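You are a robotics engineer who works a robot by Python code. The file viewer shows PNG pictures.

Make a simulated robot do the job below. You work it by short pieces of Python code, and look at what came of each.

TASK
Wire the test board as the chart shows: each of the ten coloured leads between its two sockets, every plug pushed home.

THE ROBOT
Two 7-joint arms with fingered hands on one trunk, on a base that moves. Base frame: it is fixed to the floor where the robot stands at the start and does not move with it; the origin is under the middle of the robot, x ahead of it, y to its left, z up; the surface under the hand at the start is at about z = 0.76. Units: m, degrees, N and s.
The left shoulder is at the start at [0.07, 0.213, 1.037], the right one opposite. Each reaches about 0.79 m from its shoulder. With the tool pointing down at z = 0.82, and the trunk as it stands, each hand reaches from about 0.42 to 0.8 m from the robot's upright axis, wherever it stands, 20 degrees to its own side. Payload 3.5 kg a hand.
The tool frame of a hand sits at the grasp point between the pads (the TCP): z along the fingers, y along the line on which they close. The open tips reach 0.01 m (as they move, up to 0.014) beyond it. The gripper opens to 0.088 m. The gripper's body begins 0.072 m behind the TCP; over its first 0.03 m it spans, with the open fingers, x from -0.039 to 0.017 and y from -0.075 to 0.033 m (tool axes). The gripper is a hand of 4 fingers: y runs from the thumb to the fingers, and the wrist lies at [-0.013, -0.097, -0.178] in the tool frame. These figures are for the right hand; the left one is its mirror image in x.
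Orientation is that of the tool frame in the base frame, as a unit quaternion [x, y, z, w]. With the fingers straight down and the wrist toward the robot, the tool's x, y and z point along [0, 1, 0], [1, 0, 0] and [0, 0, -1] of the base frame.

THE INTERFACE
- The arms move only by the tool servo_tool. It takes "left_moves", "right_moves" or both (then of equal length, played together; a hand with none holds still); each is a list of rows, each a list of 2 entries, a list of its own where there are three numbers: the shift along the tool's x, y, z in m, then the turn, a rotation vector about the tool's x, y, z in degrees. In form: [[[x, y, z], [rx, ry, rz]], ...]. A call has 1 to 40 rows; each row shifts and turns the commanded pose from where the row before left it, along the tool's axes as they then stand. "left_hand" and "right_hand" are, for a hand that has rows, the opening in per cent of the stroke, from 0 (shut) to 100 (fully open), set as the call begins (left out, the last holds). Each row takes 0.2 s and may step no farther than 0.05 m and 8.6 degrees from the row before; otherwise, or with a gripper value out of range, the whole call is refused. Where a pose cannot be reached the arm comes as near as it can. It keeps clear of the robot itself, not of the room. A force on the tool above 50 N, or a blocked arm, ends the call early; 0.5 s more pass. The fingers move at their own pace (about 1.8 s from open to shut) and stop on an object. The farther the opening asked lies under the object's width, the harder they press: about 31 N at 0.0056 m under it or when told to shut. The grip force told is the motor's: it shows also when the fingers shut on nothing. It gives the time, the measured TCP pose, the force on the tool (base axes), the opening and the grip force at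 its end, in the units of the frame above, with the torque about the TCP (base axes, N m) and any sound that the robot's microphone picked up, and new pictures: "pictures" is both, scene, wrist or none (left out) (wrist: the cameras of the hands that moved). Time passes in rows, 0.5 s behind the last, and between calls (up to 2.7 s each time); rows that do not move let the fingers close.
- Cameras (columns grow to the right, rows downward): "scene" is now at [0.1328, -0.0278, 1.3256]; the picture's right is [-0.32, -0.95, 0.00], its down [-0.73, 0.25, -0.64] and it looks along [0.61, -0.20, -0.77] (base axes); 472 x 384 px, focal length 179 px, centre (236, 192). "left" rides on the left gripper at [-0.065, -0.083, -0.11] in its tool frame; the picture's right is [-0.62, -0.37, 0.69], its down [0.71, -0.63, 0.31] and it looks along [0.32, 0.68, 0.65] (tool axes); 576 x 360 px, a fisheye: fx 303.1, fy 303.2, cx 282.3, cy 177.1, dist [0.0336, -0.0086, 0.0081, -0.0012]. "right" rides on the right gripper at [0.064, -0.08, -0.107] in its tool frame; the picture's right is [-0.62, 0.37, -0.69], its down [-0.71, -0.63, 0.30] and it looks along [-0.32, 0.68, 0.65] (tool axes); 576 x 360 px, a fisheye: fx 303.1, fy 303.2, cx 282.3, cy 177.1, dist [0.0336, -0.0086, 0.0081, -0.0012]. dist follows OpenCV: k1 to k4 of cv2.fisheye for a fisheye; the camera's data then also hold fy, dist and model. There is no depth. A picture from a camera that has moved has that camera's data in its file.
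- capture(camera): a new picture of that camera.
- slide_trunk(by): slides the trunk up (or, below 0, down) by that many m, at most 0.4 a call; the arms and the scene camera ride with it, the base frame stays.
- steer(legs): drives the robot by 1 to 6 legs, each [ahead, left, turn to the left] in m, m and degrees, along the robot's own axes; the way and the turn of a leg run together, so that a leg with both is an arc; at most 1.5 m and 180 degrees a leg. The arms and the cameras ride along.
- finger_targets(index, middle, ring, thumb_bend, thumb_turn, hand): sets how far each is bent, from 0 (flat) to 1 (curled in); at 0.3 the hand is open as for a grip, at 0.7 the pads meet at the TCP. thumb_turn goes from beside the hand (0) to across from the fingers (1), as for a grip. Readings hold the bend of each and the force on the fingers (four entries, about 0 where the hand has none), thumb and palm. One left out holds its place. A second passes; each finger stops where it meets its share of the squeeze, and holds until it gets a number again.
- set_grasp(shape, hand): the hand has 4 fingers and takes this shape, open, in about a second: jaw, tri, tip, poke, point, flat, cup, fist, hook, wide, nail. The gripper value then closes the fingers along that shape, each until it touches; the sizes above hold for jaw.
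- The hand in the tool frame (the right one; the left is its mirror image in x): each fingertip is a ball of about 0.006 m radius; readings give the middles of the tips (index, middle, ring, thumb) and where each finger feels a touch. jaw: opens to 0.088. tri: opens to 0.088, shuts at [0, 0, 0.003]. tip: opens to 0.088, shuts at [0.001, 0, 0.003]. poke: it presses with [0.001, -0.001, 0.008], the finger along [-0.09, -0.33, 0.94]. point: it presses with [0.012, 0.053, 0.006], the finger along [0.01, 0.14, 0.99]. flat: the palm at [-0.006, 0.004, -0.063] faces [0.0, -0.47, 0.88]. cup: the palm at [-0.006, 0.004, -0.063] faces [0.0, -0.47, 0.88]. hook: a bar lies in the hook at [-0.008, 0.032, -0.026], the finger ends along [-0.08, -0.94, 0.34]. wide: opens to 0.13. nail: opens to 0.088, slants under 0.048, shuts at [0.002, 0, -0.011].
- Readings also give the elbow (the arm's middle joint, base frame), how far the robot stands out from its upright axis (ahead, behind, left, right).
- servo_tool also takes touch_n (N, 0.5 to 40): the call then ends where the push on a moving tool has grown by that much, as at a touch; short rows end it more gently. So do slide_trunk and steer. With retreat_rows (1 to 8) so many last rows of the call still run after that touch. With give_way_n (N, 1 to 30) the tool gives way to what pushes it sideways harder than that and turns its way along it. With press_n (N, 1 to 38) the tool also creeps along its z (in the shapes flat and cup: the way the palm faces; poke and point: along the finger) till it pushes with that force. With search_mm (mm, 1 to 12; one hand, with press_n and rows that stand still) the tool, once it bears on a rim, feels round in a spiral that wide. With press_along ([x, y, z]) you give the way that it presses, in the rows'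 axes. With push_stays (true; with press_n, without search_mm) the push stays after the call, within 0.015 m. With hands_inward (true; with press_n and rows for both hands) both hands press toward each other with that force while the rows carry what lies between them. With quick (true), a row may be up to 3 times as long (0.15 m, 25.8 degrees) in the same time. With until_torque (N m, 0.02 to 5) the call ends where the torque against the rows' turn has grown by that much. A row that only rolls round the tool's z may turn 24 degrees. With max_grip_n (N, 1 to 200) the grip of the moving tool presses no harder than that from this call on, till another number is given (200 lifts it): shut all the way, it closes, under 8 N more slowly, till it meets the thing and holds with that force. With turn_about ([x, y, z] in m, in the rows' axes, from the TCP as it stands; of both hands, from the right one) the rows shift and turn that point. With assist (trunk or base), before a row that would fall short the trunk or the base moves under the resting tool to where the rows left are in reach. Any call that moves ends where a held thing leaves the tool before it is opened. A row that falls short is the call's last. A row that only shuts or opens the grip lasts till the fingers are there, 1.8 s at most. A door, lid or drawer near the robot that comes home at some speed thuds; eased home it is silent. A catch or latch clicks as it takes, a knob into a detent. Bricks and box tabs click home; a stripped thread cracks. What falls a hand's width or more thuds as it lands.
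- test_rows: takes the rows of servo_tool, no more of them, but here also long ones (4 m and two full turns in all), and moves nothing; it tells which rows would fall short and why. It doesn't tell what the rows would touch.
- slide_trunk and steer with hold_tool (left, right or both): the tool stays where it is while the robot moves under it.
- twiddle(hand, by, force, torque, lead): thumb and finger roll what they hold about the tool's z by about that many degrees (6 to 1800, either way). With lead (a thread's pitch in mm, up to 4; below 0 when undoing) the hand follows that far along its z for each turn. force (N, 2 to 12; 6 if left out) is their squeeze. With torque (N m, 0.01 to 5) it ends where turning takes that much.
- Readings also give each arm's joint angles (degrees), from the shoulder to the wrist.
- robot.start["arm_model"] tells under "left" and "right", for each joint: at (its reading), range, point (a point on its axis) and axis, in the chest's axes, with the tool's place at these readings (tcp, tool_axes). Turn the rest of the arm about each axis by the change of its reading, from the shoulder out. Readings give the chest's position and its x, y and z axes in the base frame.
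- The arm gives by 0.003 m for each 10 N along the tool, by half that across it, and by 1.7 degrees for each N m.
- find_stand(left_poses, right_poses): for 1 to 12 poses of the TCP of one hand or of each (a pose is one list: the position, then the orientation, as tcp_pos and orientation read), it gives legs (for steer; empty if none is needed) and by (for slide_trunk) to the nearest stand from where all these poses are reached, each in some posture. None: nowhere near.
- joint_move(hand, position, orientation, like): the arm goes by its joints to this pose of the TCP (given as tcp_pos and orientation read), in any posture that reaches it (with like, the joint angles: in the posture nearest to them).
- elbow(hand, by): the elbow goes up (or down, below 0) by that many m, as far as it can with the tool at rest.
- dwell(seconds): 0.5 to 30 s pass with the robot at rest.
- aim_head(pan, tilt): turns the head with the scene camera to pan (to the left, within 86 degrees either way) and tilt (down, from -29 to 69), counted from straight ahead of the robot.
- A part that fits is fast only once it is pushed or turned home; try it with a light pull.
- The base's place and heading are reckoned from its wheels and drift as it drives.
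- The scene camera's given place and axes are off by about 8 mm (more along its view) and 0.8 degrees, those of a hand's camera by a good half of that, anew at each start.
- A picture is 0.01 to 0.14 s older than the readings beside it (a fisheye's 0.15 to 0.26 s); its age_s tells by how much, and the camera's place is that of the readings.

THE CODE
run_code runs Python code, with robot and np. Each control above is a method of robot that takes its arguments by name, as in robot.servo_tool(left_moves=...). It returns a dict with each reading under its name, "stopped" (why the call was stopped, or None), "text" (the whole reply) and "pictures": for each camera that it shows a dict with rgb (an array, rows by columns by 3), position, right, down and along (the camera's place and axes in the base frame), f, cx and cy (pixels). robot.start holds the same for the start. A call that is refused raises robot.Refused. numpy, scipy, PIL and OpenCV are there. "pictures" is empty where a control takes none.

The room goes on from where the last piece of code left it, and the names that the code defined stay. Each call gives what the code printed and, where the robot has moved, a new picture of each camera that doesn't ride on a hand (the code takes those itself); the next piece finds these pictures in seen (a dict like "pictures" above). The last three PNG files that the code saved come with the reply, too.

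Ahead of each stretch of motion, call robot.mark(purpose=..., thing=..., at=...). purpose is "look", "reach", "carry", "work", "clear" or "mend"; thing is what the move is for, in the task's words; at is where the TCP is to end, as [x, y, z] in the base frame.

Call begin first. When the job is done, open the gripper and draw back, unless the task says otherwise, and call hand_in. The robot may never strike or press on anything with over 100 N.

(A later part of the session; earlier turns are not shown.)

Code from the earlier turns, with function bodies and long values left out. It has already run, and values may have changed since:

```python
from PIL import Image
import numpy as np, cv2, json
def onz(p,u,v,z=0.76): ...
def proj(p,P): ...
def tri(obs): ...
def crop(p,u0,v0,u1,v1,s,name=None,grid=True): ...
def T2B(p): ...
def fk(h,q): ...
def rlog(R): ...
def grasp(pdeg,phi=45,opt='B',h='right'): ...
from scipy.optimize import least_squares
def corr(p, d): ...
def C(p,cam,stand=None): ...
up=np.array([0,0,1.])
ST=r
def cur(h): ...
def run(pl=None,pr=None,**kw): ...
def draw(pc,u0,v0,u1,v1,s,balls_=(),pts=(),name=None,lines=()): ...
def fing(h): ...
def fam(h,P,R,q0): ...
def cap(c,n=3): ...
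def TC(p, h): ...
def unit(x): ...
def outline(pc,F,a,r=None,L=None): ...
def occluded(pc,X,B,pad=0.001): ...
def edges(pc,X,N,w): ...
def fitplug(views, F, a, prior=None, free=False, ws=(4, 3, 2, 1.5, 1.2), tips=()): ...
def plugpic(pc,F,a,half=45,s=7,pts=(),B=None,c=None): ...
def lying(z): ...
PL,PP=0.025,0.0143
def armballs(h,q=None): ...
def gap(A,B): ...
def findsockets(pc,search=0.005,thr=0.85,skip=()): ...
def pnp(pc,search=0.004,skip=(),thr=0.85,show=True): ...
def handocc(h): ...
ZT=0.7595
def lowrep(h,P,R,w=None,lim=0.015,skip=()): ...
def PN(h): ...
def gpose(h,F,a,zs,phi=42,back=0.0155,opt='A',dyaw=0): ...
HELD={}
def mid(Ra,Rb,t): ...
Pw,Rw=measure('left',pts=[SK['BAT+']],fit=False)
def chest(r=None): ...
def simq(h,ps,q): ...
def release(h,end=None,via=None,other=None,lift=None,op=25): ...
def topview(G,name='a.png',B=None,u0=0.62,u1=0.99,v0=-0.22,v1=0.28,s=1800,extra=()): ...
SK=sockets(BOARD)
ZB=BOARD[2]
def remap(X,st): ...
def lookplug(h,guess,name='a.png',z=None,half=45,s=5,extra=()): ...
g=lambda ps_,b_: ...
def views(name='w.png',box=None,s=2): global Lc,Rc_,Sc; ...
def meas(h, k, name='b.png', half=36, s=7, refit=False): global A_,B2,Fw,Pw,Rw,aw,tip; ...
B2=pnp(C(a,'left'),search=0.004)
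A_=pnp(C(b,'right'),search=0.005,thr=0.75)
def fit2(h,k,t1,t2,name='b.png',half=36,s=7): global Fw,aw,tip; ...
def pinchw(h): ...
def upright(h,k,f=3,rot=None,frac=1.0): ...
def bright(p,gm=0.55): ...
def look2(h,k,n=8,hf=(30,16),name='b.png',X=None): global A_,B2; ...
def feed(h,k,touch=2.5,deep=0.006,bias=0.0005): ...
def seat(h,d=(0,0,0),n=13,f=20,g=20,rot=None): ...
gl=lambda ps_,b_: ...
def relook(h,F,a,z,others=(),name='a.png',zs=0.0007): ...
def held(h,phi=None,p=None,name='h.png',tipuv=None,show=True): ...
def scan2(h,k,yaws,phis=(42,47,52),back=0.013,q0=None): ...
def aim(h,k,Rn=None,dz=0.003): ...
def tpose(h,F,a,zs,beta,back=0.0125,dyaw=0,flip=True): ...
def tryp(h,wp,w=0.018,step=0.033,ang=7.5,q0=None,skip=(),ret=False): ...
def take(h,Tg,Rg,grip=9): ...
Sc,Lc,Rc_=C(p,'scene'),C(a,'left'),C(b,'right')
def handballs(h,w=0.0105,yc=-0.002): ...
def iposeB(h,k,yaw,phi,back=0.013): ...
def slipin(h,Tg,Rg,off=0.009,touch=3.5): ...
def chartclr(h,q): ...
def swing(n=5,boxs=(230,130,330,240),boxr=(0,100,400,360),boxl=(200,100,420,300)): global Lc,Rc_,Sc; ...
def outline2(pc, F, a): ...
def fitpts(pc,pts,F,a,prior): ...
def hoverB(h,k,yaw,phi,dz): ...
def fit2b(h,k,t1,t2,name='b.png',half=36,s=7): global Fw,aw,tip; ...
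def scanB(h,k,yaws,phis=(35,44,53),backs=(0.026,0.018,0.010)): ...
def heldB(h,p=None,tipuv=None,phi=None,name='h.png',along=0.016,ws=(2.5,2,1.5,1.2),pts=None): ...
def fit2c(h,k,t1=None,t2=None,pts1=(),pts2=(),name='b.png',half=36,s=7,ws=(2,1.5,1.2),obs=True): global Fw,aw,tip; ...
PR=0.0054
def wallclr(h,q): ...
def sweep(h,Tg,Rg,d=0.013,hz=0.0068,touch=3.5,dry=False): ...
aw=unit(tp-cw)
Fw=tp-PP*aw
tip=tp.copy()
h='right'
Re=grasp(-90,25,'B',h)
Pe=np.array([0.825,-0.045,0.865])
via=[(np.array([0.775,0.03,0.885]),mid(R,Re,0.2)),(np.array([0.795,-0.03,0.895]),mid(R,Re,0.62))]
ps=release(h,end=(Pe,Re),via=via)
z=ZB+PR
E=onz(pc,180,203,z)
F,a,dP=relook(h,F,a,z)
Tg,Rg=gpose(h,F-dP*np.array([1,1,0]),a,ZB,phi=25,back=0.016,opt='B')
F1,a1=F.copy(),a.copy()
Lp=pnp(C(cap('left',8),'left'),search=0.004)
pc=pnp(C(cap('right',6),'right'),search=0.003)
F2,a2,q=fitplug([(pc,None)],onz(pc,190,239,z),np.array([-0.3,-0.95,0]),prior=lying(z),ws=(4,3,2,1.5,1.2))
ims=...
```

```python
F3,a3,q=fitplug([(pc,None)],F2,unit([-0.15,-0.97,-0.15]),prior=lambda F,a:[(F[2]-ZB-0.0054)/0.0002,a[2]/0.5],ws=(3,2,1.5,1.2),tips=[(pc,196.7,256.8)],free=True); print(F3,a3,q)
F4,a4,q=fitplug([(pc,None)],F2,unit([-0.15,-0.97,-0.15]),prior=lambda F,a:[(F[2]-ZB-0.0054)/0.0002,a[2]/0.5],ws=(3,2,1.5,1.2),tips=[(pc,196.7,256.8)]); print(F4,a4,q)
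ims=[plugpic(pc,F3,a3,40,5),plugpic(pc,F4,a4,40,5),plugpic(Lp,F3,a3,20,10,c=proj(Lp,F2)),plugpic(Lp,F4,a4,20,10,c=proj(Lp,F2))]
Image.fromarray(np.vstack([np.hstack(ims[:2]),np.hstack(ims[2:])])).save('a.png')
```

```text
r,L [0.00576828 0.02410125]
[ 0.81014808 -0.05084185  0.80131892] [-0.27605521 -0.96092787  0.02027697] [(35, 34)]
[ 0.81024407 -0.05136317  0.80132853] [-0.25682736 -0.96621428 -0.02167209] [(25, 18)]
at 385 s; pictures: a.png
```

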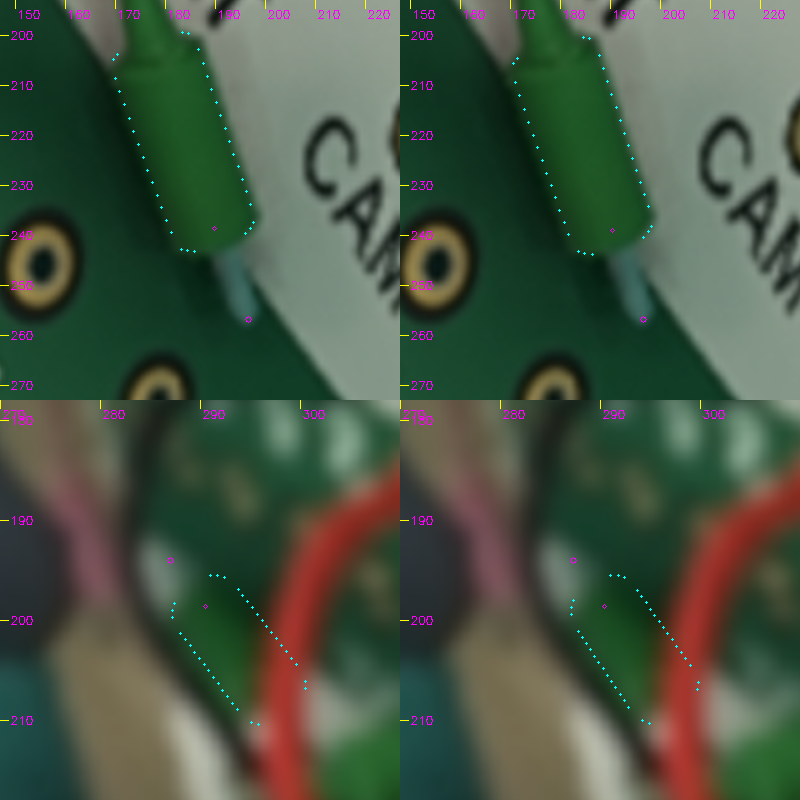

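```python
PR=0.0057; PL=0.0243; ZL=ZT+PR
F,a=F3.copy(),unit([a3[0],a3[1],0])
Tg,Rg=gpose(h,F-dP*np.array([1,1,0]),a,ZB,phi=25,back=0.0155,opt='B'); print(Tg,lowrep(h,Tg,Rg,0.022))
P,R=cur(h); ps=tryp(h,[(P,R),(Tg+0.035*up,Rg),(Tg+0.018*up,Rg)],step=0.018)
robot.mark(purpose='reach',thing='second green plug',at=list(T2B(Tg)))
r=run(pr=ps+[ps[-1]])
F,a,dP=relook(h,F,a,ZB+PR,zs=0.0002)
```

```text
[ 0.81648452 -0.04543735  0.79326083] {'board': (-0.001, 17)}
5 rows {} {} end [ 69.  20.  73.  71.  65.  54. -32.] lim [ 93.  43.  73.  57.  15.  61. 131.] dq 6 
t 386.5 stopped None base [0.3423, 0.1115, -18.5] chest [0.3443, 0.1086, 1.2687]
right T [ 0.8145 -0.0444  0.8113] F [-0.1, 0.0, 0.1] w 0.0222 gf 0.0 q [69.5, 19.7, 73.0, 71.3, 66.8, 54.2, -30.2] elbT [ 0.62  -0.102  1.16 ]
  err right [-1.9  1.   0. ] [-0.1  0.3 -0. ]
pnp 4 rms 0.09 [ 0.6 -0.4 -1.8] [-0.   -0.02  0.03]
[ 0.8099 -0.0503  0.8017] yaw -104.3 az -0.02 [(29, 29)] pose diff [-0.   1.3  0.4]
at 387 s; pictures: scene, a.png
```

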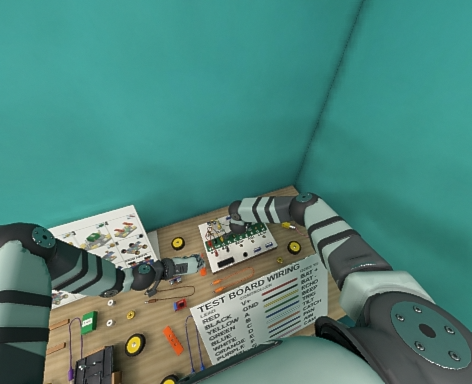

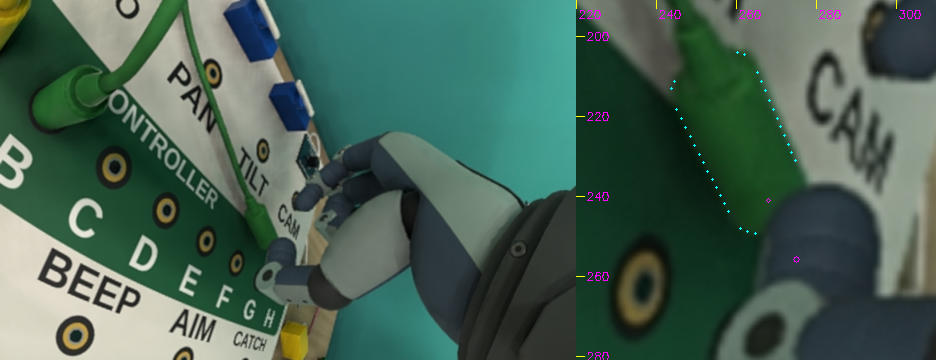

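```python
a=unit([a[0],a[1],0])
Tg,Rg=gpose(h,F-dP*np.array([1,1,0]),a,ZB,phi=25,back=0.0155,opt='B'); print(Tg,lowrep(h,Tg,Rg,0.022), Tg+Rg@np.array([0.064,-0.08,-0.107]))
ok=take(h,Tg,Rg,grip=9)
if ok: heldB(h,phi=25,along=0.0155)
```

```text
[ 0.81402774 -0.04343252  0.79326083] {'board': (-0.001, 17)} [0.76202208 0.07636136 0.8631882 ]
t 388.4 stopped stopped in row 7 (right hand): the force on the tool changed by as much as was asked; the commanded pose now lies on the row's line, as far along as the tool got base [0.3423, 0.1115, -18.5] chest [0.3444, 0.1087, 1.2686]
right T [ 0.818  -0.0435  0.7935] F [0.4, 0.1, -0.6] w 0.0222 gf 0.1 q [68.8, 18.9, 69.7, 69.6, 60.6, 53.6, -33.7] elbT [ 0.619 -0.096  1.155]
  err right [ 4.  -0.   8.2] [-0.  -0.  -0.1]
touch z of pinch 0.8024 vs plan 0.8021
right ff [0.2, 0.0, 0.1, 0.0, 0.0, 0.1] tips [0.002, 0.017, -0.0108] [0.0017, -0.0178, -0.0122] []
t 390.9 stopped None base [0.3423, 0.1115, -18.5] chest [0.3441, 0.1089, 1.2687]
right T [ 0.8169 -0.043   0.7945] F [-0.5, -0.1, 3.3] w 0.0071 gf 9.1 q [68.8, 19.0, 69.7, 69.8, 60.6, 53.6, -33.6] elbT [ 0.615 -0.099  1.156]
  err right [-1.1  0.4  1. ] [ 0.  -0.2  0. ]
right ff [8.9, 0.1, 0.0, 0.1, 7.5, 0.0] tips [0.0025, 0.0081, -0.0111] [0.0022, -0.0118, -0.0123] ['right_touch: [[0.0022, 0.0037, -0.0076], -, -, [0.0017, -0.0085, -0.0097]]']
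phiB 26.3 skew -0.7 off 0.4 along 16.1 [(16, 15)]
at 391 s; pictures: scene, h.png
```

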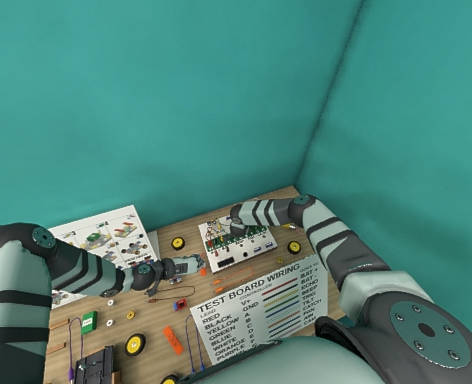

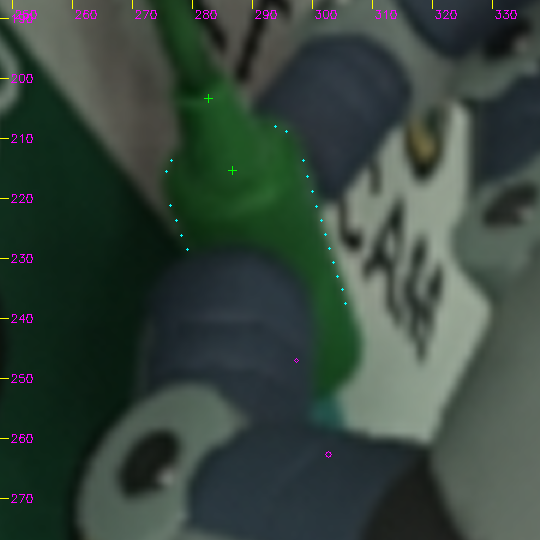

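```python
k='BEEP'; scanB(h,k,(50,60,70,80,90,100))
P,R=cur(h); print(np.round(R,2))
for yaw in (70,80,90):
    Ph,Rh=hoverB(h,k,yaw,35,0.010); print(yaw,Ph,np.round(np.degrees(np.linalg.norm(rlog(R.T@Rh)))), np.round(Rh@HELD[h][1],2))
```

```text
BEEP 50  | 35: sAIM 0.008 (39) | 44: buz 0.008 (17) | 53: buz 0.005 (19) arm -0.056 [ 58.  37.  42.  99. -53.  53. -41.]
BEEP 60  | 35: sAIM 0.010 (39) | 44: buz 0.004 (17) | 53: buz 0.000 (17) arm -0.010 [ 80. -13. -22.  99. -39.  74.  38.]
BEEP 70  | 35: buz 0.009 (17) | 44: buz 0.002 (17) | 53: buz -0.003 (17) arm 0.003 [ 73. -19. -40.  93. -60.  73.  31.]
BEEP 80  | 35: buz 0.009 (17) | 44: buz 0.002 (17) | 53: buz -0.004 (17) arm -0.004 [ 75.  32.  17.  91. -50.  25. -30.]
BEEP 90  | 35: buz 0.009 (17) | 44: buz 0.002 (17) | 53: buz -0.004 (17) arm 0.016 [ 77.  28.  11.  85. -53.  15. -28.]
BEEP 100  | 35: buz 0.009 (17) | 44: buz 0.002 (17) | 53: buz -0.003 (17) arm 0.033 [ 77.  26.   8.  78. -54.   5. -26.]
[[ 0.23  0.97 -0.1 ]
 [ 0.88 -0.25 -0.41]
 [-0.42  0.   -0.91]]
70 [0.7418143  0.04215459 0.82845089] 80.0 [-0.06 -0.14 -0.99]
80 [0.74002258 0.04308872 0.82845089] 80.0 [-0.04 -0.15 -0.99]
90 [0.73809587 0.04369753 0.82845089] 81.0 [-0.01 -0.15 -0.99]
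at 391 s; pictures: none, as the robot has not moved
```

```python
scanB(h,k,(90,100,110,120,130),phis=(36,46,52),backs=(0.030,0.022,0.0155))
b=handballs(h,0.012); print(np.round(b[10:22],4))
```

```text
BEEP 90  | 36: buz 0.013 (17) | 46: buz 0.005 (17) | 52: buz -0.000 (17) arm 0.016 [ 77.  28.  11.  85. -53.  15. -28.]
BEEP 100  | 36: buz 0.013 (17) | 46: buz 0.006 (17) | 52: buz -0.000 (17) arm 0.033 [ 77.  26.   8.  78. -54.   5. -26.]
BEEP 110  | 36: buz 0.013 (17) | 46: buz 0.006 (17) | 52: buz 0.001 (17) arm 0.046 [ 76.  24.   6.  69. -57.  -5. -25.]
BEEP 120  | 36: buz 0.014 (17) | 46: buz 0.007 (17) | 52: buz 0.003 (17) arm 0.055 [ 73.  23.   6.  59. -60. -16. -22.]
BEEP 130  | 36: buz 0.016 (17) | 46: buz 0.010 (17) | 52: buz 0.006 (17) arm 0.049 [ 68.  21.  10.  45. -63. -29. -19.]
[[-0.0095  0.018  -0.063   0.011 ]
 [-0.027   0.018  -0.064   0.011 ]
 [ 0.068  -0.087  -0.114   0.017 ]
 [ 0.047  -0.085  -0.124   0.011 ]
 [ 0.028  -0.08   -0.13    0.011 ]
 [ 0.002  -0.014  -0.0112  0.006 ]
 [ 0.002  -0.022  -0.0121  0.0075]
 [ 0.002  -0.03   -0.013   0.009 ]
 [ 0.002  -0.03   -0.013   0.009 ]
 [ 0.002  -0.03   -0.0265  0.009 ]
 [ 0.002  -0.03   -0.04    0.009 ]
 [ 0.002  -0.03   -0.04    0.009 ]]
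at 391 s; pictures: none, as the robot has not moved
```

```python
YAW=118; Ph,Rh=hoverB(h,k,YAW,33,0.010); P,R=cur(h)
wp=[(P,R),(P+np.array([-0.003,0.002,0.028]),mid(R,Rh,0.1)),(np.array([0.775,0.0,0.86]),mid(R,Rh,0.62)),(Ph+0.02*up,Rh),(Ph+0.006*up,Rh)]
ps,Q=tryp(h,wp,w=0.012,step=0.025,ret=True)
ps+= [(Ph+0.002*up,Rh),(Ph,Rh),(Ph,Rh)]
print(lowrep(h,Ph,Rh,0.012)); print(min(gap(armballs(h,q),armballs('left',None)) for q in Q))
for q in Q[::2]: print(np.round(q))
```

```text
14 rows {'chart': 0.015} {} end [ 55.  46.  75.  69.   2. -42. -63.] lim [ 92.  46.  72.  48.  25.  64. 109.] dq 10 
{}
0.11777705016239043
[ 71.  23.  70.  76.  59.  51. -35.]
[ 77.  36.  69.  89.  46.  41. -43.]
[ 78.  45.  70.  95.  35.  28. -52.]
[ 75.  51.  71.  95.  26.  12. -59.]
[ 71.  54.  72.  91.  18.  -5. -62.]
[ 64.  53.  73.  85.  10. -21. -63.]
[ 57.  47.  75.  72.   3. -40. -63.]
at 391 s; pictures: none, as the robot has not moved
```

```python
for q in Q: print(chartclr(h,q), np.round(fk(h,q)[2][3]@chest()[1].T+chest()[0],3))
ext=[iposeB(h,k,YAW,ph,bk) for ph,bk in ((36,0.034),(42,0.030),(48,0.028),(50,0.022),(52,0.0155))]
Q2,W,bad=simq(h,ext,Q[-1]); print(W,bad)
for q in Q2: print(np.round(q),chartclr(h,q))
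for q in fam(h,Ph,Rh,Q[-1])[::4]: print(np.round(q),chartclr(h,q)[:2],wallclr(h,q)[0])
```

```text
(0.102, 5, array([ 0.618, -0.119,  1.169,  0.06 ])) [ 0.618 -0.119  1.169]
(0.114, 8, array([ 0.646, -0.111,  1.156,  0.051])) [ 0.609 -0.152  1.188]
(0.117, 9, array([ 0.653, -0.117,  1.153,  0.049])) [ 0.596 -0.179  1.2  ]
(0.116, 9, array([ 0.641, -0.141,  1.16 ,  0.049])) [ 0.582 -0.2    1.207]
(0.113, 9, array([ 0.629, -0.16 ,  1.164,  0.049])) [ 0.568 -0.217  1.211]
(0.107, 10, array([ 0.639, -0.158,  1.147,  0.047])) [ 0.555 -0.23   1.211]
(0.099, 10, array([ 0.631, -0.172,  1.143,  0.047])) [ 0.544 -0.239  1.208]
(0.089, 10, array([ 0.625, -0.182,  1.135,  0.047])) [ 0.536 -0.244  1.203]
(0.078, 10, array([ 0.62 , -0.19 ,  1.124,  0.047])) [ 0.531 -0.246  1.196]
(0.064, 10, array([ 0.615, -0.194,  1.11 ,  0.047])) [ 0.527 -0.245  1.187]
(0.05, 10, array([ 0.612, -0.195,  1.093,  0.047])) [ 0.525 -0.242  1.175]
(0.036, 10, array([ 0.611, -0.194,  1.074,  0.047])) [ 0.526 -0.235  1.16 ]
(0.023, 9, array([ 0.593, -0.199,  1.075,  0.049])) [ 0.529 -0.223  1.143]
(0.015, 9, array([ 0.594, -0.194,  1.065,  0.049])) [ 0.531 -0.216  1.134]
{'chart': 0.013, 'sheet': 0.336, 'rwall': 0.142, 'bwall': 0.199} 0.00014190396958240744
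[ 55.  45.  74.  68.   2. -40. -65.] (0.013, 9, array([ 0.594, -0.192,  1.062,  0.049]))
[ 58.  46.  72.  73.   3. -32. -68.] (0.02, 9, array([ 0.594, -0.193,  1.073,  0.049]))
[ 60.  48.  70.  78.   4. -25. -71.] (0.028, 9, array([ 0.593, -0.193,  1.083,  0.049]))
[ 60.  47.  69.  78.   4. -23. -72.] (0.027, 9, array([ 0.593, -0.191,  1.082,  0.049]))
[ 60.  47.  69.  79.   4. -21. -73.] (0.025, 9, array([ 0.593, -0.189,  1.081,  0.049]))
[ 64.  17. -13.  37. -83.  -2.   6.] (0.039, 8) 0.18
[ 66.  21.   2.  45. -75. -15.  -3.] (0.039, 8) 0.184
[ 68.  28.  18.  53. -62. -27. -15.] (0.034, 9) 0.194
[ 67.  34.  33.  60. -47. -35. -28.] (0.028, 9) 0.186
[ 65.  39.  46.  65. -31. -40. -40.] (0.022, 9) 0.17
[ 60.  43.  60.  67. -15. -42. -52.] (0.017, 9) 0.158
[ 54.  45.  75.  68.   1. -42. -63.] (0.012, 9) 0.153
[ 48.  45.  91.  67.  17. -42. -75.] (0.006, 9) 0.154
[ 42.  43. 107.  64.  33. -39. -86.] (-0.004, 8) 0.161
[ 36.  39. 123.  59.  49. -34. -99.] (-0.018, 8) 0.174
[  33.   34.  139.   53.   64.  -26. -111.] (-0.028, 8) 0.193
at 391 s; pictures: none, as the robot has not moved
```

```python
YAW=116; Ph,Rh=hoverB(h,k,YAW,38,0.010); P,R=cur(h)
wp=[(P,R),(P+np.array([-0.003,0.002,0.028]),mid(R,Rh,0.1)),(np.array([0.775,0.0,0.86]),mid(R,Rh,0.62)),(Ph+0.02*up,Rh),(Ph+0.006*up,Rh)]
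ps,Q=tryp(h,wp,w=0.012,step=0.025,ret=True)
ps+= [(Ph+0.002*up,Rh),(Ph,Rh),(Ph,Rh)]
robot.mark(purpose='carry',thing='second green plug to BEEP',at=list(T2B(Ph)))
r=run(pr=ps); fing(h); print(chartclr(h,np.array(ST['right_joint angles'])))
meas(h,k)
```

```text
14 rows {'chart': 0.02} {} end [ 57.  48.  73.  76.   1. -33. -64.] lim [ 92.  46.  74.  47.  25.  64. 108.] dq 9 
t 394.4 stopped None base [0.3423, 0.1115, -18.5] chest [0.3436, 0.1083, 1.2658]
right T [0.7335 0.0452 0.8245] F [0.4, 0.2, -0.1] w 0.0072 gf 4.2 q [58.0, 47.5, 71.2, 75.4, -0.9, -32.8, -63.5] elbT [ 0.526 -0.223  1.141]
  err right [ 1.1  0.5 -3.3] [ 0.1 -0.3 -0.1]
right ff [3.2, 0.0, 0.0, 0.1, 3.3, 0.0] tips [0.0024, 0.0078, -0.0093] [0.0022, -0.0118, -0.0123] ['right_touch: [[0.0032, 0.0042, -0.0094], -, -, [0.0025, -0.0065, -0.0113]]']
(0.017, 9, array([ 0.589, -0.197,  1.072,  0.049]))
pnp none
pnp 2 rms 0.19 [0.  0.6 1. ] [-0.06 -0.01  0.12]
tip rel socket mm [1.9 0.2 7.4] axis [ 0.082 -0.187 -0.979] pose diff [ 0.7 -0.3  0.8]
at 394 s; pictures: scene, b.png
```

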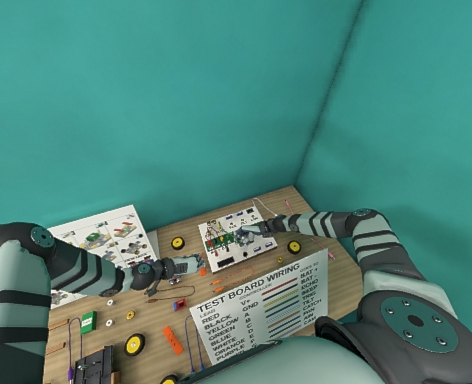

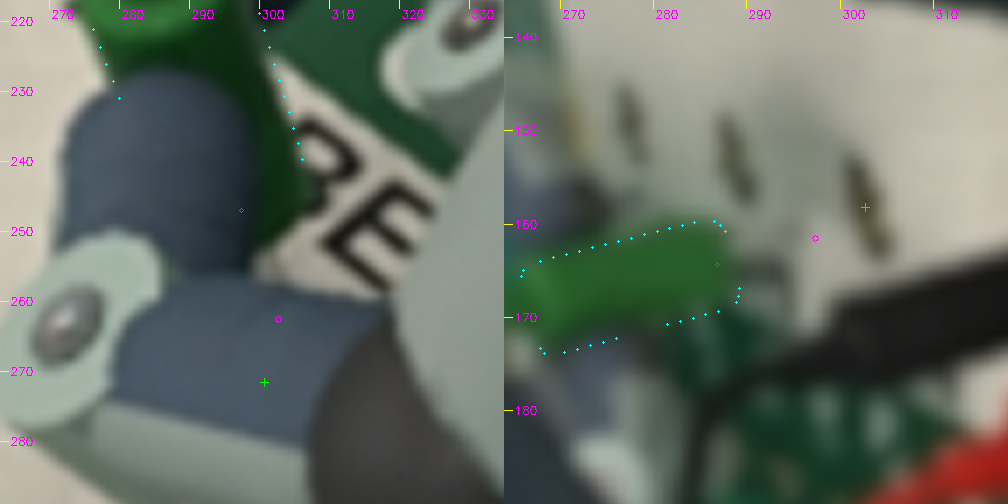

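```python
im=draw(A_,100,20,400,360,2.2,pts=list(SK.values())); im2=draw(B2,250,120,340,222,7.33,pts=list(SK.values()))
n=min(im.shape[0],im2.shape[0]); Image.fromarray(np.hstack([im[:n],im2[:n]])).save('a.png')
```

```text
at 394 s; pictures: a.png
```

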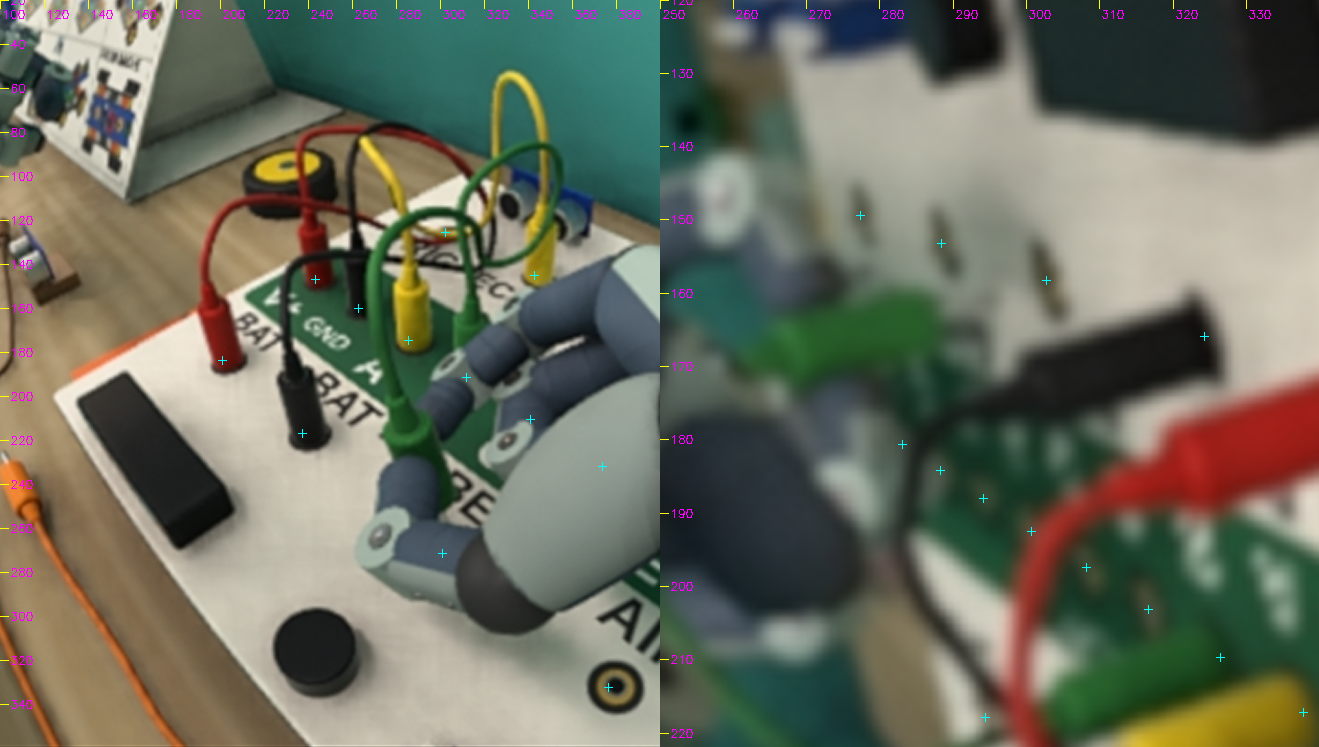

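```python
def pnp2(pc,plugs=(),search=0.004,thr=0.7,show=True,B=None):
    # pose from free sockets and from the outlines of seated plugs
    o=findsockets(pc,search,thr,()); ks=list(o); X=np.array([SK[k] for k in ks]).reshape(-1,3); U=np.array([o[k] for k in ks]).reshape(-1,2); d=np.zeros(6)
    for w in ((4,3,2,1.5) if plugs else (1,)):
        q=corr(pc,d); M=[]
        for k_ in plugs:
            Y,N=outline(q,SK[k_]+0.0002*up,-up); E,n2,g_=edges(q,Y,N,w); ok=(g_>0.02)&(~occluded(q,Y,B)); ok[26:]=False; M.append((Y,E,n2,ok*np.clip(g_/max(np.median(g_[ok]) if ok.any() else 1,1e-6),0,1)))
        def res(d):
            q=corr(pc,d); return np.concatenate([((proj(q,X)-U)/0.12).ravel() if len(ks) else []]+[((proj(q,Y)-E)*n2).sum(1)*wt/1.0 for Y,E,n2,wt in M]+[d[:3]/0.002,d[3:]/0.0008])
        d=least_squares(res,d,x_scale=1e-3,loss='soft_l1',f_scale=1.5).x
    q=corr(pc,d); q['socks']=ks
    if show: print('pnp2',ks,np.round(d[3:]*1e3,1),np.round(np.degrees(d[:3]),2))
    return q
def setw(h,ph):
    global Pw,Rw,Fw,aw,tip
    t=TC(ph,h); Rw=np.column_stack([A_['right'],A_['down'],A_['along']])@np.column_stack([t['right'],t['down'],t['along']]).T; Pw=A_['position']-Rw@t['position']
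    F,a,c=HELD[h]; Fw,aw=Pw+Rw@F,Rw@a; tip=Fw+PP*aw; print('pose diff',np.round((Pw-cur(h)[0])*1e3,1))
ph=cap(h,6); A_=pnp2(C(ph,h),plugs=('BAT+','BAT-','A','V+')); setw(h,ph)
B2=pnp(C(cap('left',8),'left'),search=0.003,thr=0.75)
draw(A_,160,100,400,360,3,pts=list(SK.values()),name='a.png')
print(np.round((tip-SK[k])*1e3,1))
fit2c(h,k)
```

```text
pnp2 ['AIM'] [-1.5  0.2  0.6] [ 0.01 -0.03  0.06]
pose diff [-0.2  1.   0.3]
pnp 3 rms 0.20 [ 0.1 -0.5  0.7] [-0.23 -0.02  0.06]
[0.9 1.5 7. ]
fit tip [2.  5.5 7.6] axis [ 0.129 -0.058 -0.99 ] phi 31.7 skew 5.0 along 15.8 [(16, 16), (18, 18)]
at 394 s; pictures: a.png, b.png
```

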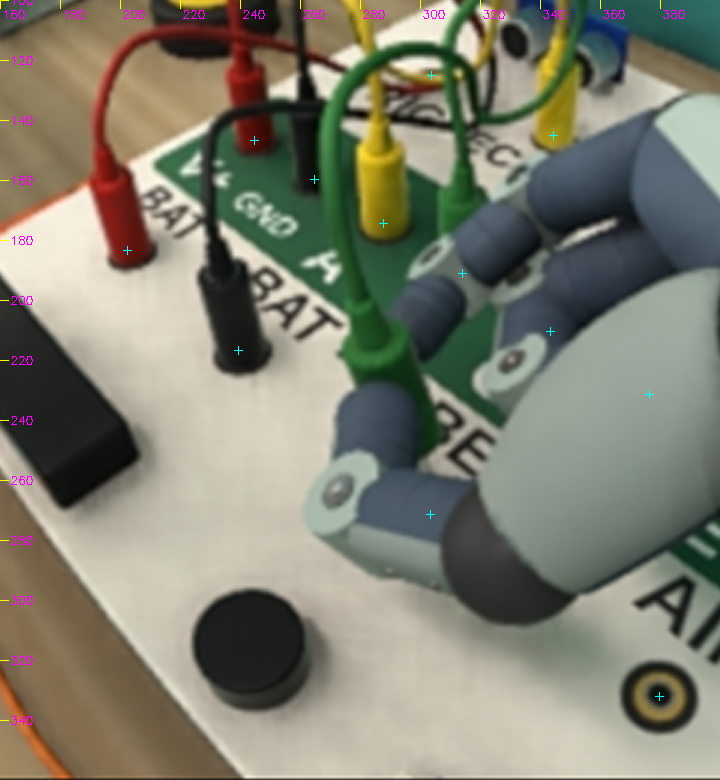

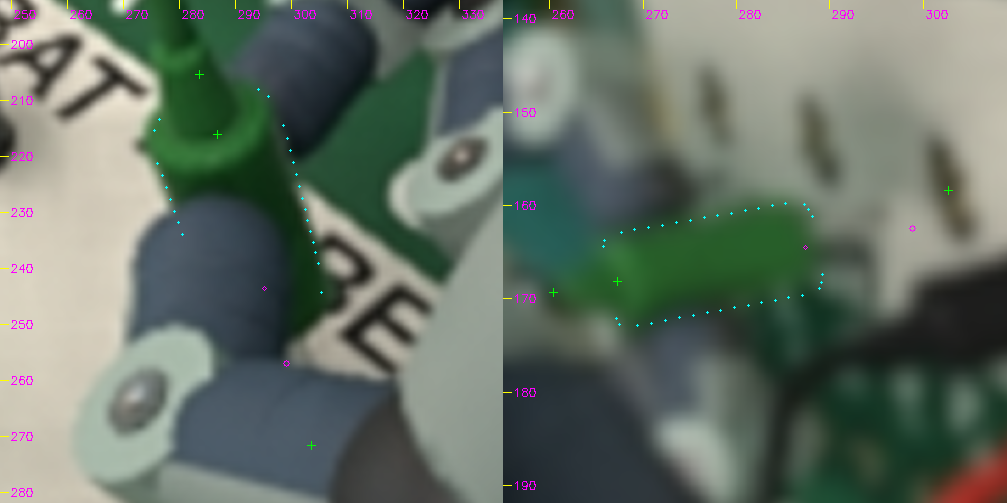

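```python
im=crop(bright(A_),260,185,330,275,9); im2=crop(bright(B2),255,140,315,185,12)
n=max(im.shape[0],im2.shape[0]); pad=lambda x:np.pad(x,((0,n-x.shape[0]),(0,0),(0,0))); Image.fromarray(np.hstack([pad(im),pad(im2)])).save('a.png')
print(A_['position'],B2['position'],np.round((pinchw(h)-SK[k])*1e3,1),proj(A_,pinchw(h)),proj(B2,pinchw(h)))
```

```text
[ 0.67075274 -0.03483484  0.95089502] [0.65640548 0.36526871 0.90469436] [-0.8  7.  37.5] [291.70323436 225.3086044 ] [274.43671362 167.62406721]
at 394 s; pictures: a.png
```

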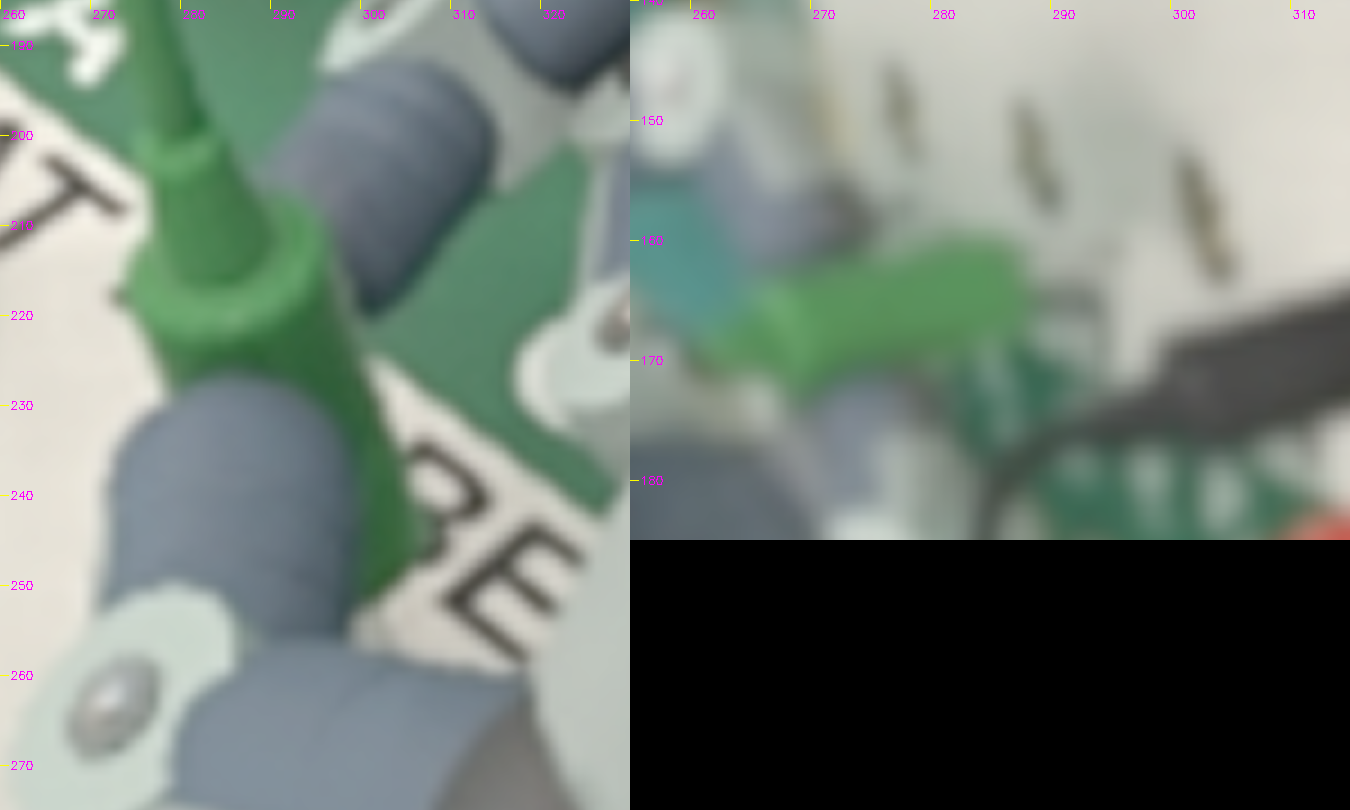

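```python
X1,e1=tri([(A_,285,214.5),(B2,267.7,168.7)]); X0,e0=tri([(A_,279.5,201.5),(B2,261,170.4)]); X2,e2=tri([(A_,296.8,245),(B2,287.0,163.7)])
for X,e in ((X0,e0),(X1,e1),(X2,e2)): print(np.round((X-SK[k])*1e3,1),e)
print(np.linalg.norm(X1-X0),np.linalg.norm(X2-X1),unit(X2-X0),unit(X2-X1))
Fw=X2.copy(); aw=unit(X2-X0); print(np.round((Fw+PP*aw-SK[k])*1e3,1))
def fitm(h,k,pts1=(),pts2=(),name='b.png',half=36,s=7,wp=0.001):
    # manual axis points (s along the axis from the nose face) in both views + the pinch as a prior
    global Fw,aw,tip
    cw=pinchw(h); ln=Rw@unit(np.array(ST[h+'_fingertips'][0])-np.array(ST[h+'_fingertips'][3]))
    obsv=[(A_,s_,uv) for s_,uv in pts1]+[(B2,s_,uv) for s_,uv in pts2]
    def res(x):
        F_=x[:3]; a_=unit(x[3:6]); return np.concatenate([(proj(p_,F_+s_*a_)-np.array(uv))/0.6 for p_,s_,uv in obsv]+[(F_-((F_-cw)@a_)*a_-cw)/wp,[(a_@ln)/0.15,np.linalg.norm(x[3:6])-1],(F_-Fw)/0.01])
    s_=least_squares(res,np.r_[Fw,aw],x_scale=[1e-3]*3+[0.05]*3); Fw,aw=s_.x[:3],unit(s_.x[3:6]); tip=Fw+PP*aw; b=Rw.T@aw
    print('tip',np.round((tip-SK[k])*1e3,1),'axis',np.round(aw,3),'res',np.round(s_.fun[:2*len(obsv)]*0.6,1),'phi %.1f skew %.1f'%(np.degrees(np.arctan2(b[2],abs(b[0]))),np.degrees(np.arcsin(b[1]))),'along %.1f'%((Fw-cw)@aw*1e3),'pinch off',np.round((Fw-((Fw-cw)@aw)*aw-cw)*1e3,1))
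    HELD[h]=(Rw.T@(Fw-Pw),b,Rw.T@(cw-Pw))
    ims=[plugpic(bright(p),Fw,aw,hf,s*half/hf,pts=[SK[k],Fw-PL*aw,Fw-(PL+0.0085)*aw],c=proj(p,Fw-0.006*aw)) for p,hf in ((A_,half*1.25),(B2,half*0.75))]; n=min(i.shape[0] for i in ims)
    Image.fromarray(np.hstack([i[:n] for i in ims])).save(name)
fitm(h,k,pts1=[(-PL,(285,214.5)),(-PL-0.0085,(279.5,201.5)),(0,(296.8,245))],pts2=[(-PL,(267.7,168.7)),(0,(287,163.7))])
```

```text
[-3.5 11.4 53.8] [array([ 0.2, -0.4]), array([ 0.1, -0.2])]
[-2.6  9.2 45.6] [array([ 0.2, -0.4]), array([ 0.1, -0.2])]
[-0.2  4.9 21.7] [array([-0.3,  0.4]), array([-0.1,  0.2])]
0.008503513170194956 0.024447996627187413 [ 0.10116219 -0.19752862 -0.97506341] [ 0.09984305 -0.17808318 -0.97893705]
[1.3 2.  7.7]
tip [1.6 2.  7.9] axis [ 0.114 -0.192 -0.975] res [-0.3 -0.3  0.3  0.1  0.1  0.2  0.1 -0.3 -0.2  0.4] phi 25.1 skew 0.9 along 15.7 pinch off [-1.   0.7 -0.3]
at 394 s; pictures: b.png
```

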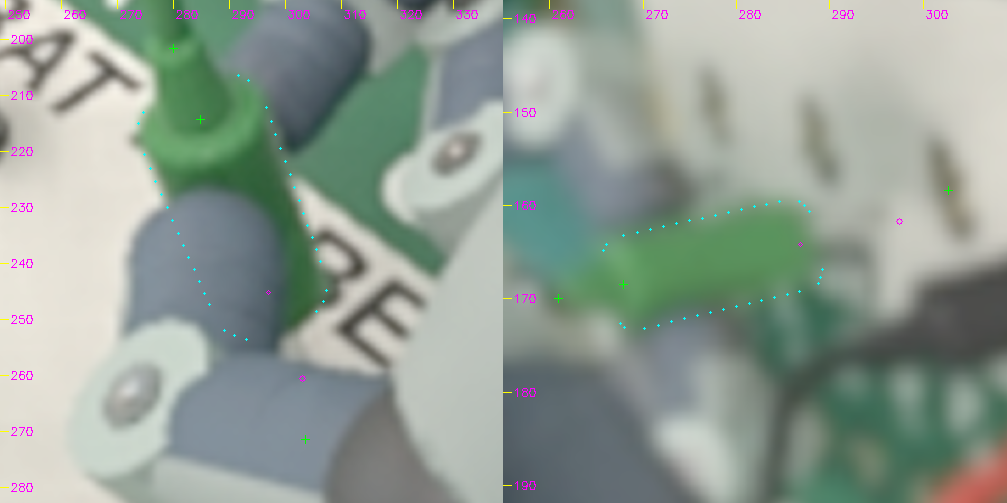

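```python
robot.mark(purpose='work',thing='green plug into BEEP',at=list(T2B(cur(h)[0]+np.array([0,-0.003,-0.022]))))
r=run(pr=aim(h,k))
def meas2(h,k,plugs=None,n=6):
    global A_,B2
    o='left' if h=='right' else 'right'; ph=cap(h,n); pc=C(ph,h); B_=handocc(h)
    if plugs is None: plugs=()
    A_=pnp2(pc,plugs=plugs,B=B_); setw(h,ph); B2=pnp(C(cap(o,8),o),search=0.003,thr=0.75)
    print('tip rel socket mm',np.round((tip-SK[k])*1e3,1),'axis',np.round(aw,3))
    ims=[plugpic(bright(p),Fw,aw,hf,7*36/hf,pts=[SK[k],Fw-PL*aw,Fw-(PL+0.0085)*aw],c=proj(p,Fw-0.006*aw)) for p,hf in ((A_,45),(B2,27))]; n=min(i.shape[0] for i in ims)
    Image.fromarray(np.hstack([i[:n] for i in ims])).save('b.png')
meas2(h,k,('BAT+','BAT-','A','V+'))
```

```text
t 395.9 stopped None base [0.3423, 0.1115, -18.5] chest [0.3435, 0.1083, 1.2658]
right T [0.7305 0.0407 0.8219] F [0.2, 0.1, -0.9] w 0.0072 gf 3.6 q [57.4, 47.7, 71.0, 74.9, -1.5, -33.2, -63.7] elbT [ 0.53  -0.222  1.139]
  err right [-1.5 -2.2  2.3] [-0.   0.  -0.1]
pnp2 ['AIM'] [-0.8 -0.3  1.7] [0.05 0.01 0.09]
pose diff [ 0.1  2.2 -0.9]
pnp 3 rms 0.17 [-0.  -0.5  0.1] [-0.25 -0.    0.07]
tip rel socket mm [-1.  -1.3  4.1] axis [ 0.113 -0.193 -0.975]
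at 396 s; pictures: scene, b.png
```

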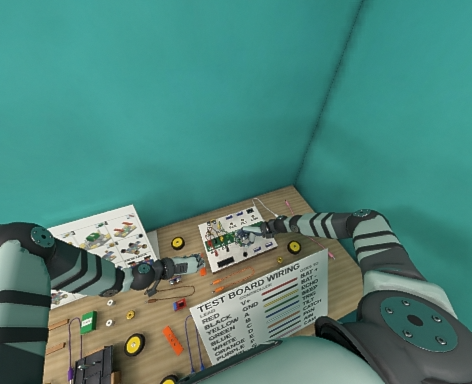

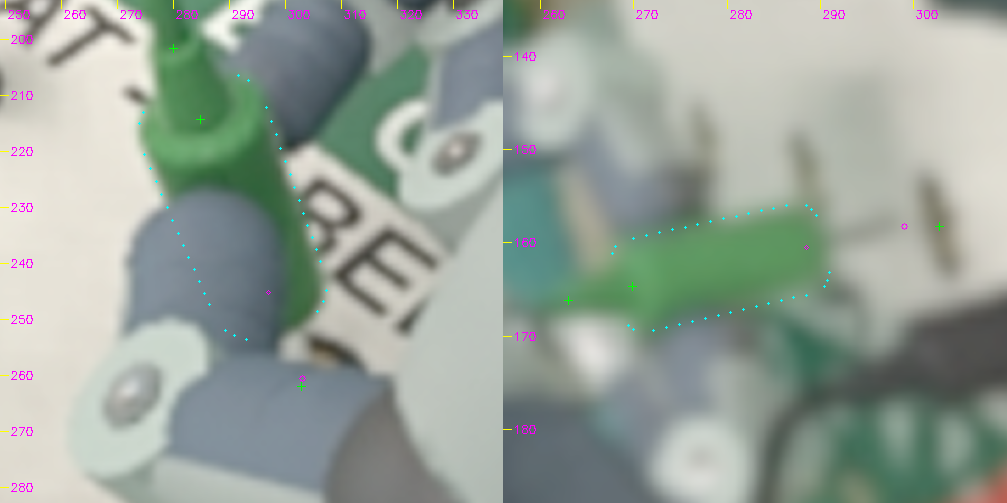

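```python
feed(h,k,touch=2)
meas2(h,k,('BAT+','BAT-','A','V+'))
```

```text
t 398.6 stopped stopped in row 11 (right hand): the force on the tool changed by as much as was asked; the commanded pose now lies on the row's line, as far along as the tool got base [0.3423, 0.1115, -18.5] chest [0.3436, 0.1085, 1.2658]
right T [0.7313 0.0431 0.8159] F [0.2, 1.1, 1.3] w 0.0074 gf 5.1 q [56.7, 46.6, 70.9, 73.1, -2.1, -33.8, -63.7] elbT [ 0.529 -0.221  1.132]
  err right [-0.3  1.1  4. ] [-0.  -0.1 -0. ]
tip rel socket mm [-0.3  1.1 -1.9] F [0.2, 1.1, 1.3]
right ff [4.9, 0.0, 0.0, 0.0, 3.9, 0.0] tips [0.0024, 0.0078, -0.0093] [0.0022, -0.0118, -0.0123] ['right_touch: [[0.0008, 0.0043, -0.0076], -, -, [0.003, -0.0086, -0.0113]]']
pnp2 ['AIM'] [-0.4  0.1  1.4] [0.03 0.05 0.12]
pose diff [ 0.4  0.8 -1. ]
pnp 3 rms 0.24 [-0.2 -0.5  0.3] [-0.2   0.05  0.1 ]
tip rel socket mm [ 0.1 -0.3 -2. ] axis [ 0.114 -0.193 -0.974]
at 399 s; pictures: scene, b.png
```

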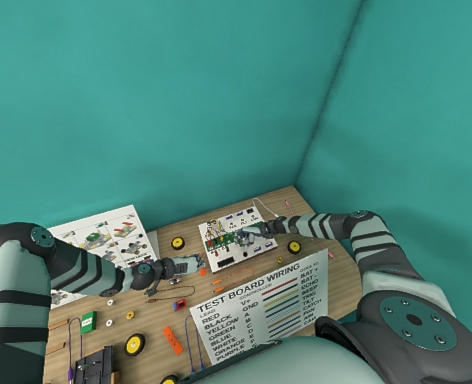

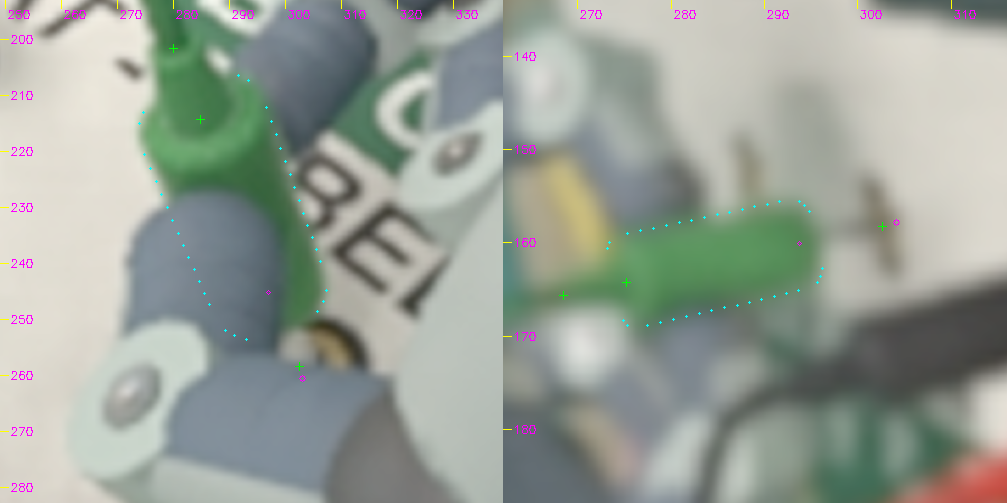

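```python
r=upright(h,k,f=3,rot=grasp(YAW,42,'A',h))
meas2(h,k,('BAT+','BAT-','A','V+')); print(np.round((pinchw(h)-SK[k])*1e3,1))
```

```text
pinch offset mm [ 3.4 -5.5  0. ] height 27.3 by touch [  2.9  -4.6 -26.9]
t 400.7 stopped None base [0.3423, 0.1115, -18.5] chest [0.3434, 0.1086, 1.2658]
right T [0.7352 0.0353 0.8123] F [1.1, -0.9, 2.8] w 0.0076 gf 6.8 q [62.0, 48.4, 66.9, 79.8, 1.2, -23.0, -68.4] elbT [ 0.532 -0.229  1.156]
  err right [-0.1 -0.9 -2.7] [-0.1  0.4  0.1]
right ff [4.2, 0.0, 0.1, 0.0, 3.3, 0.1] tips [0.0024, 0.0078, -0.0093] [0.0022, -0.0118, -0.0123] ['right_touch: [[0.0018, 0.0045, -0.0055], -, -, [0.0029, -0.0084, -0.0109]]']
[] mean F (T) [0.6 0.1 1.7]
pnp2 ['AIM'] [-0.3 -0.   0.5] [0.01 0.01 0.04]
pose diff [-0.   1.1 -0.7]
pnp 2 rms 0.14 [-0.1 -0.7 -0.8] [-0.28 -0.06 -0.03]
tip rel socket mm [  4.9 -10.9  -2.9] axis [ 0.177 -0.342 -0.923]
[-0.1 -1.  24.3]
at 401 s; pictures: scene, b.png
```

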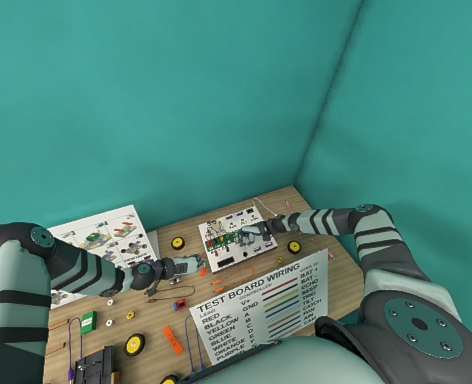

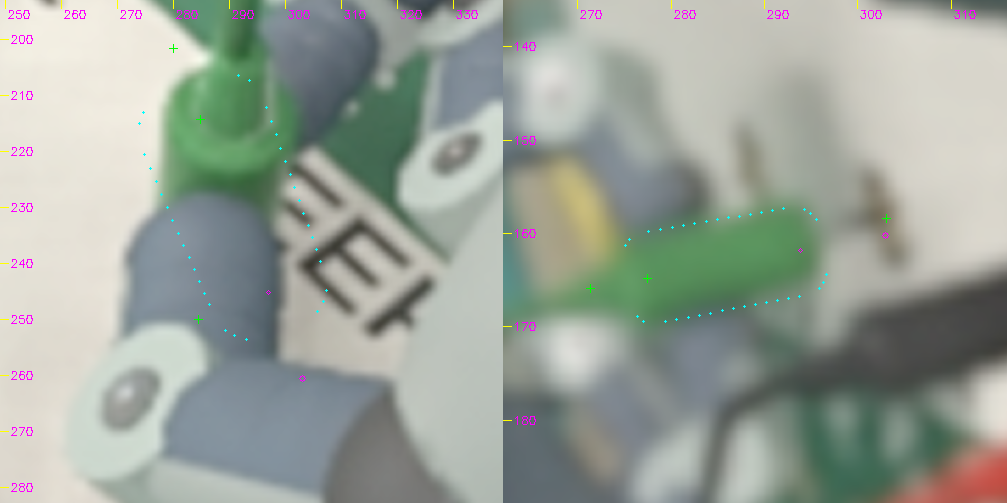

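```python
r=seat(h,n=13,f=23,g=30,rot=grasp(YAW,38,'A',h))
meas2(h,k,('BAT+','BAT-','A','V+')); print(np.round((pinchw(h)-SK[k])*1e3,1))
```

```text
t 403.5 stopped None base [0.3423, 0.1115, -18.5] chest [0.3395, 0.1096, 1.2652]
right T [0.7387 0.033  0.7962] F [-3.7, -4.2, 22.0] w 0.0075 gf 29.9 q [61.3, 46.3, 65.6, 77.6, -0.4, -20.5, -70.7] elbT [ 0.537 -0.22   1.144]
  err right [  3.2  -1.6 -15.7] [ 0.5 -0.5  0.3]
right ff [27.5, 0.1, 0.0, 0.0, 32.1, 0.0] tips [0.0024, 0.0069, -0.0116] [0.0066, -0.013, -0.0117] ['right_touch: [[0.0031, 0.003, -0.0072], -, -, [0.0039, -0.0086, -0.0073]]']
['heard: snap'] moved mm [  3.5  -2.2 -16.1] F (T) [-2.4 -5.1 22. ]
pnp2 ['AIM'] [-1.  -0.4  1. ] [ 0.04 -0.02  0.04]
pose diff [-0.4  1.8 -0.4]
pnp 2 rms 0.08 [-0.7 -0.1 -0.1] [-0.23 -0.01 -0.04]
tip rel socket mm [  9.  -13.4 -17.6] axis [ 0.222 -0.39  -0.894]
[ 1.2 -1.3  9.7]
at 404 s; pictures: scene, b.png
```

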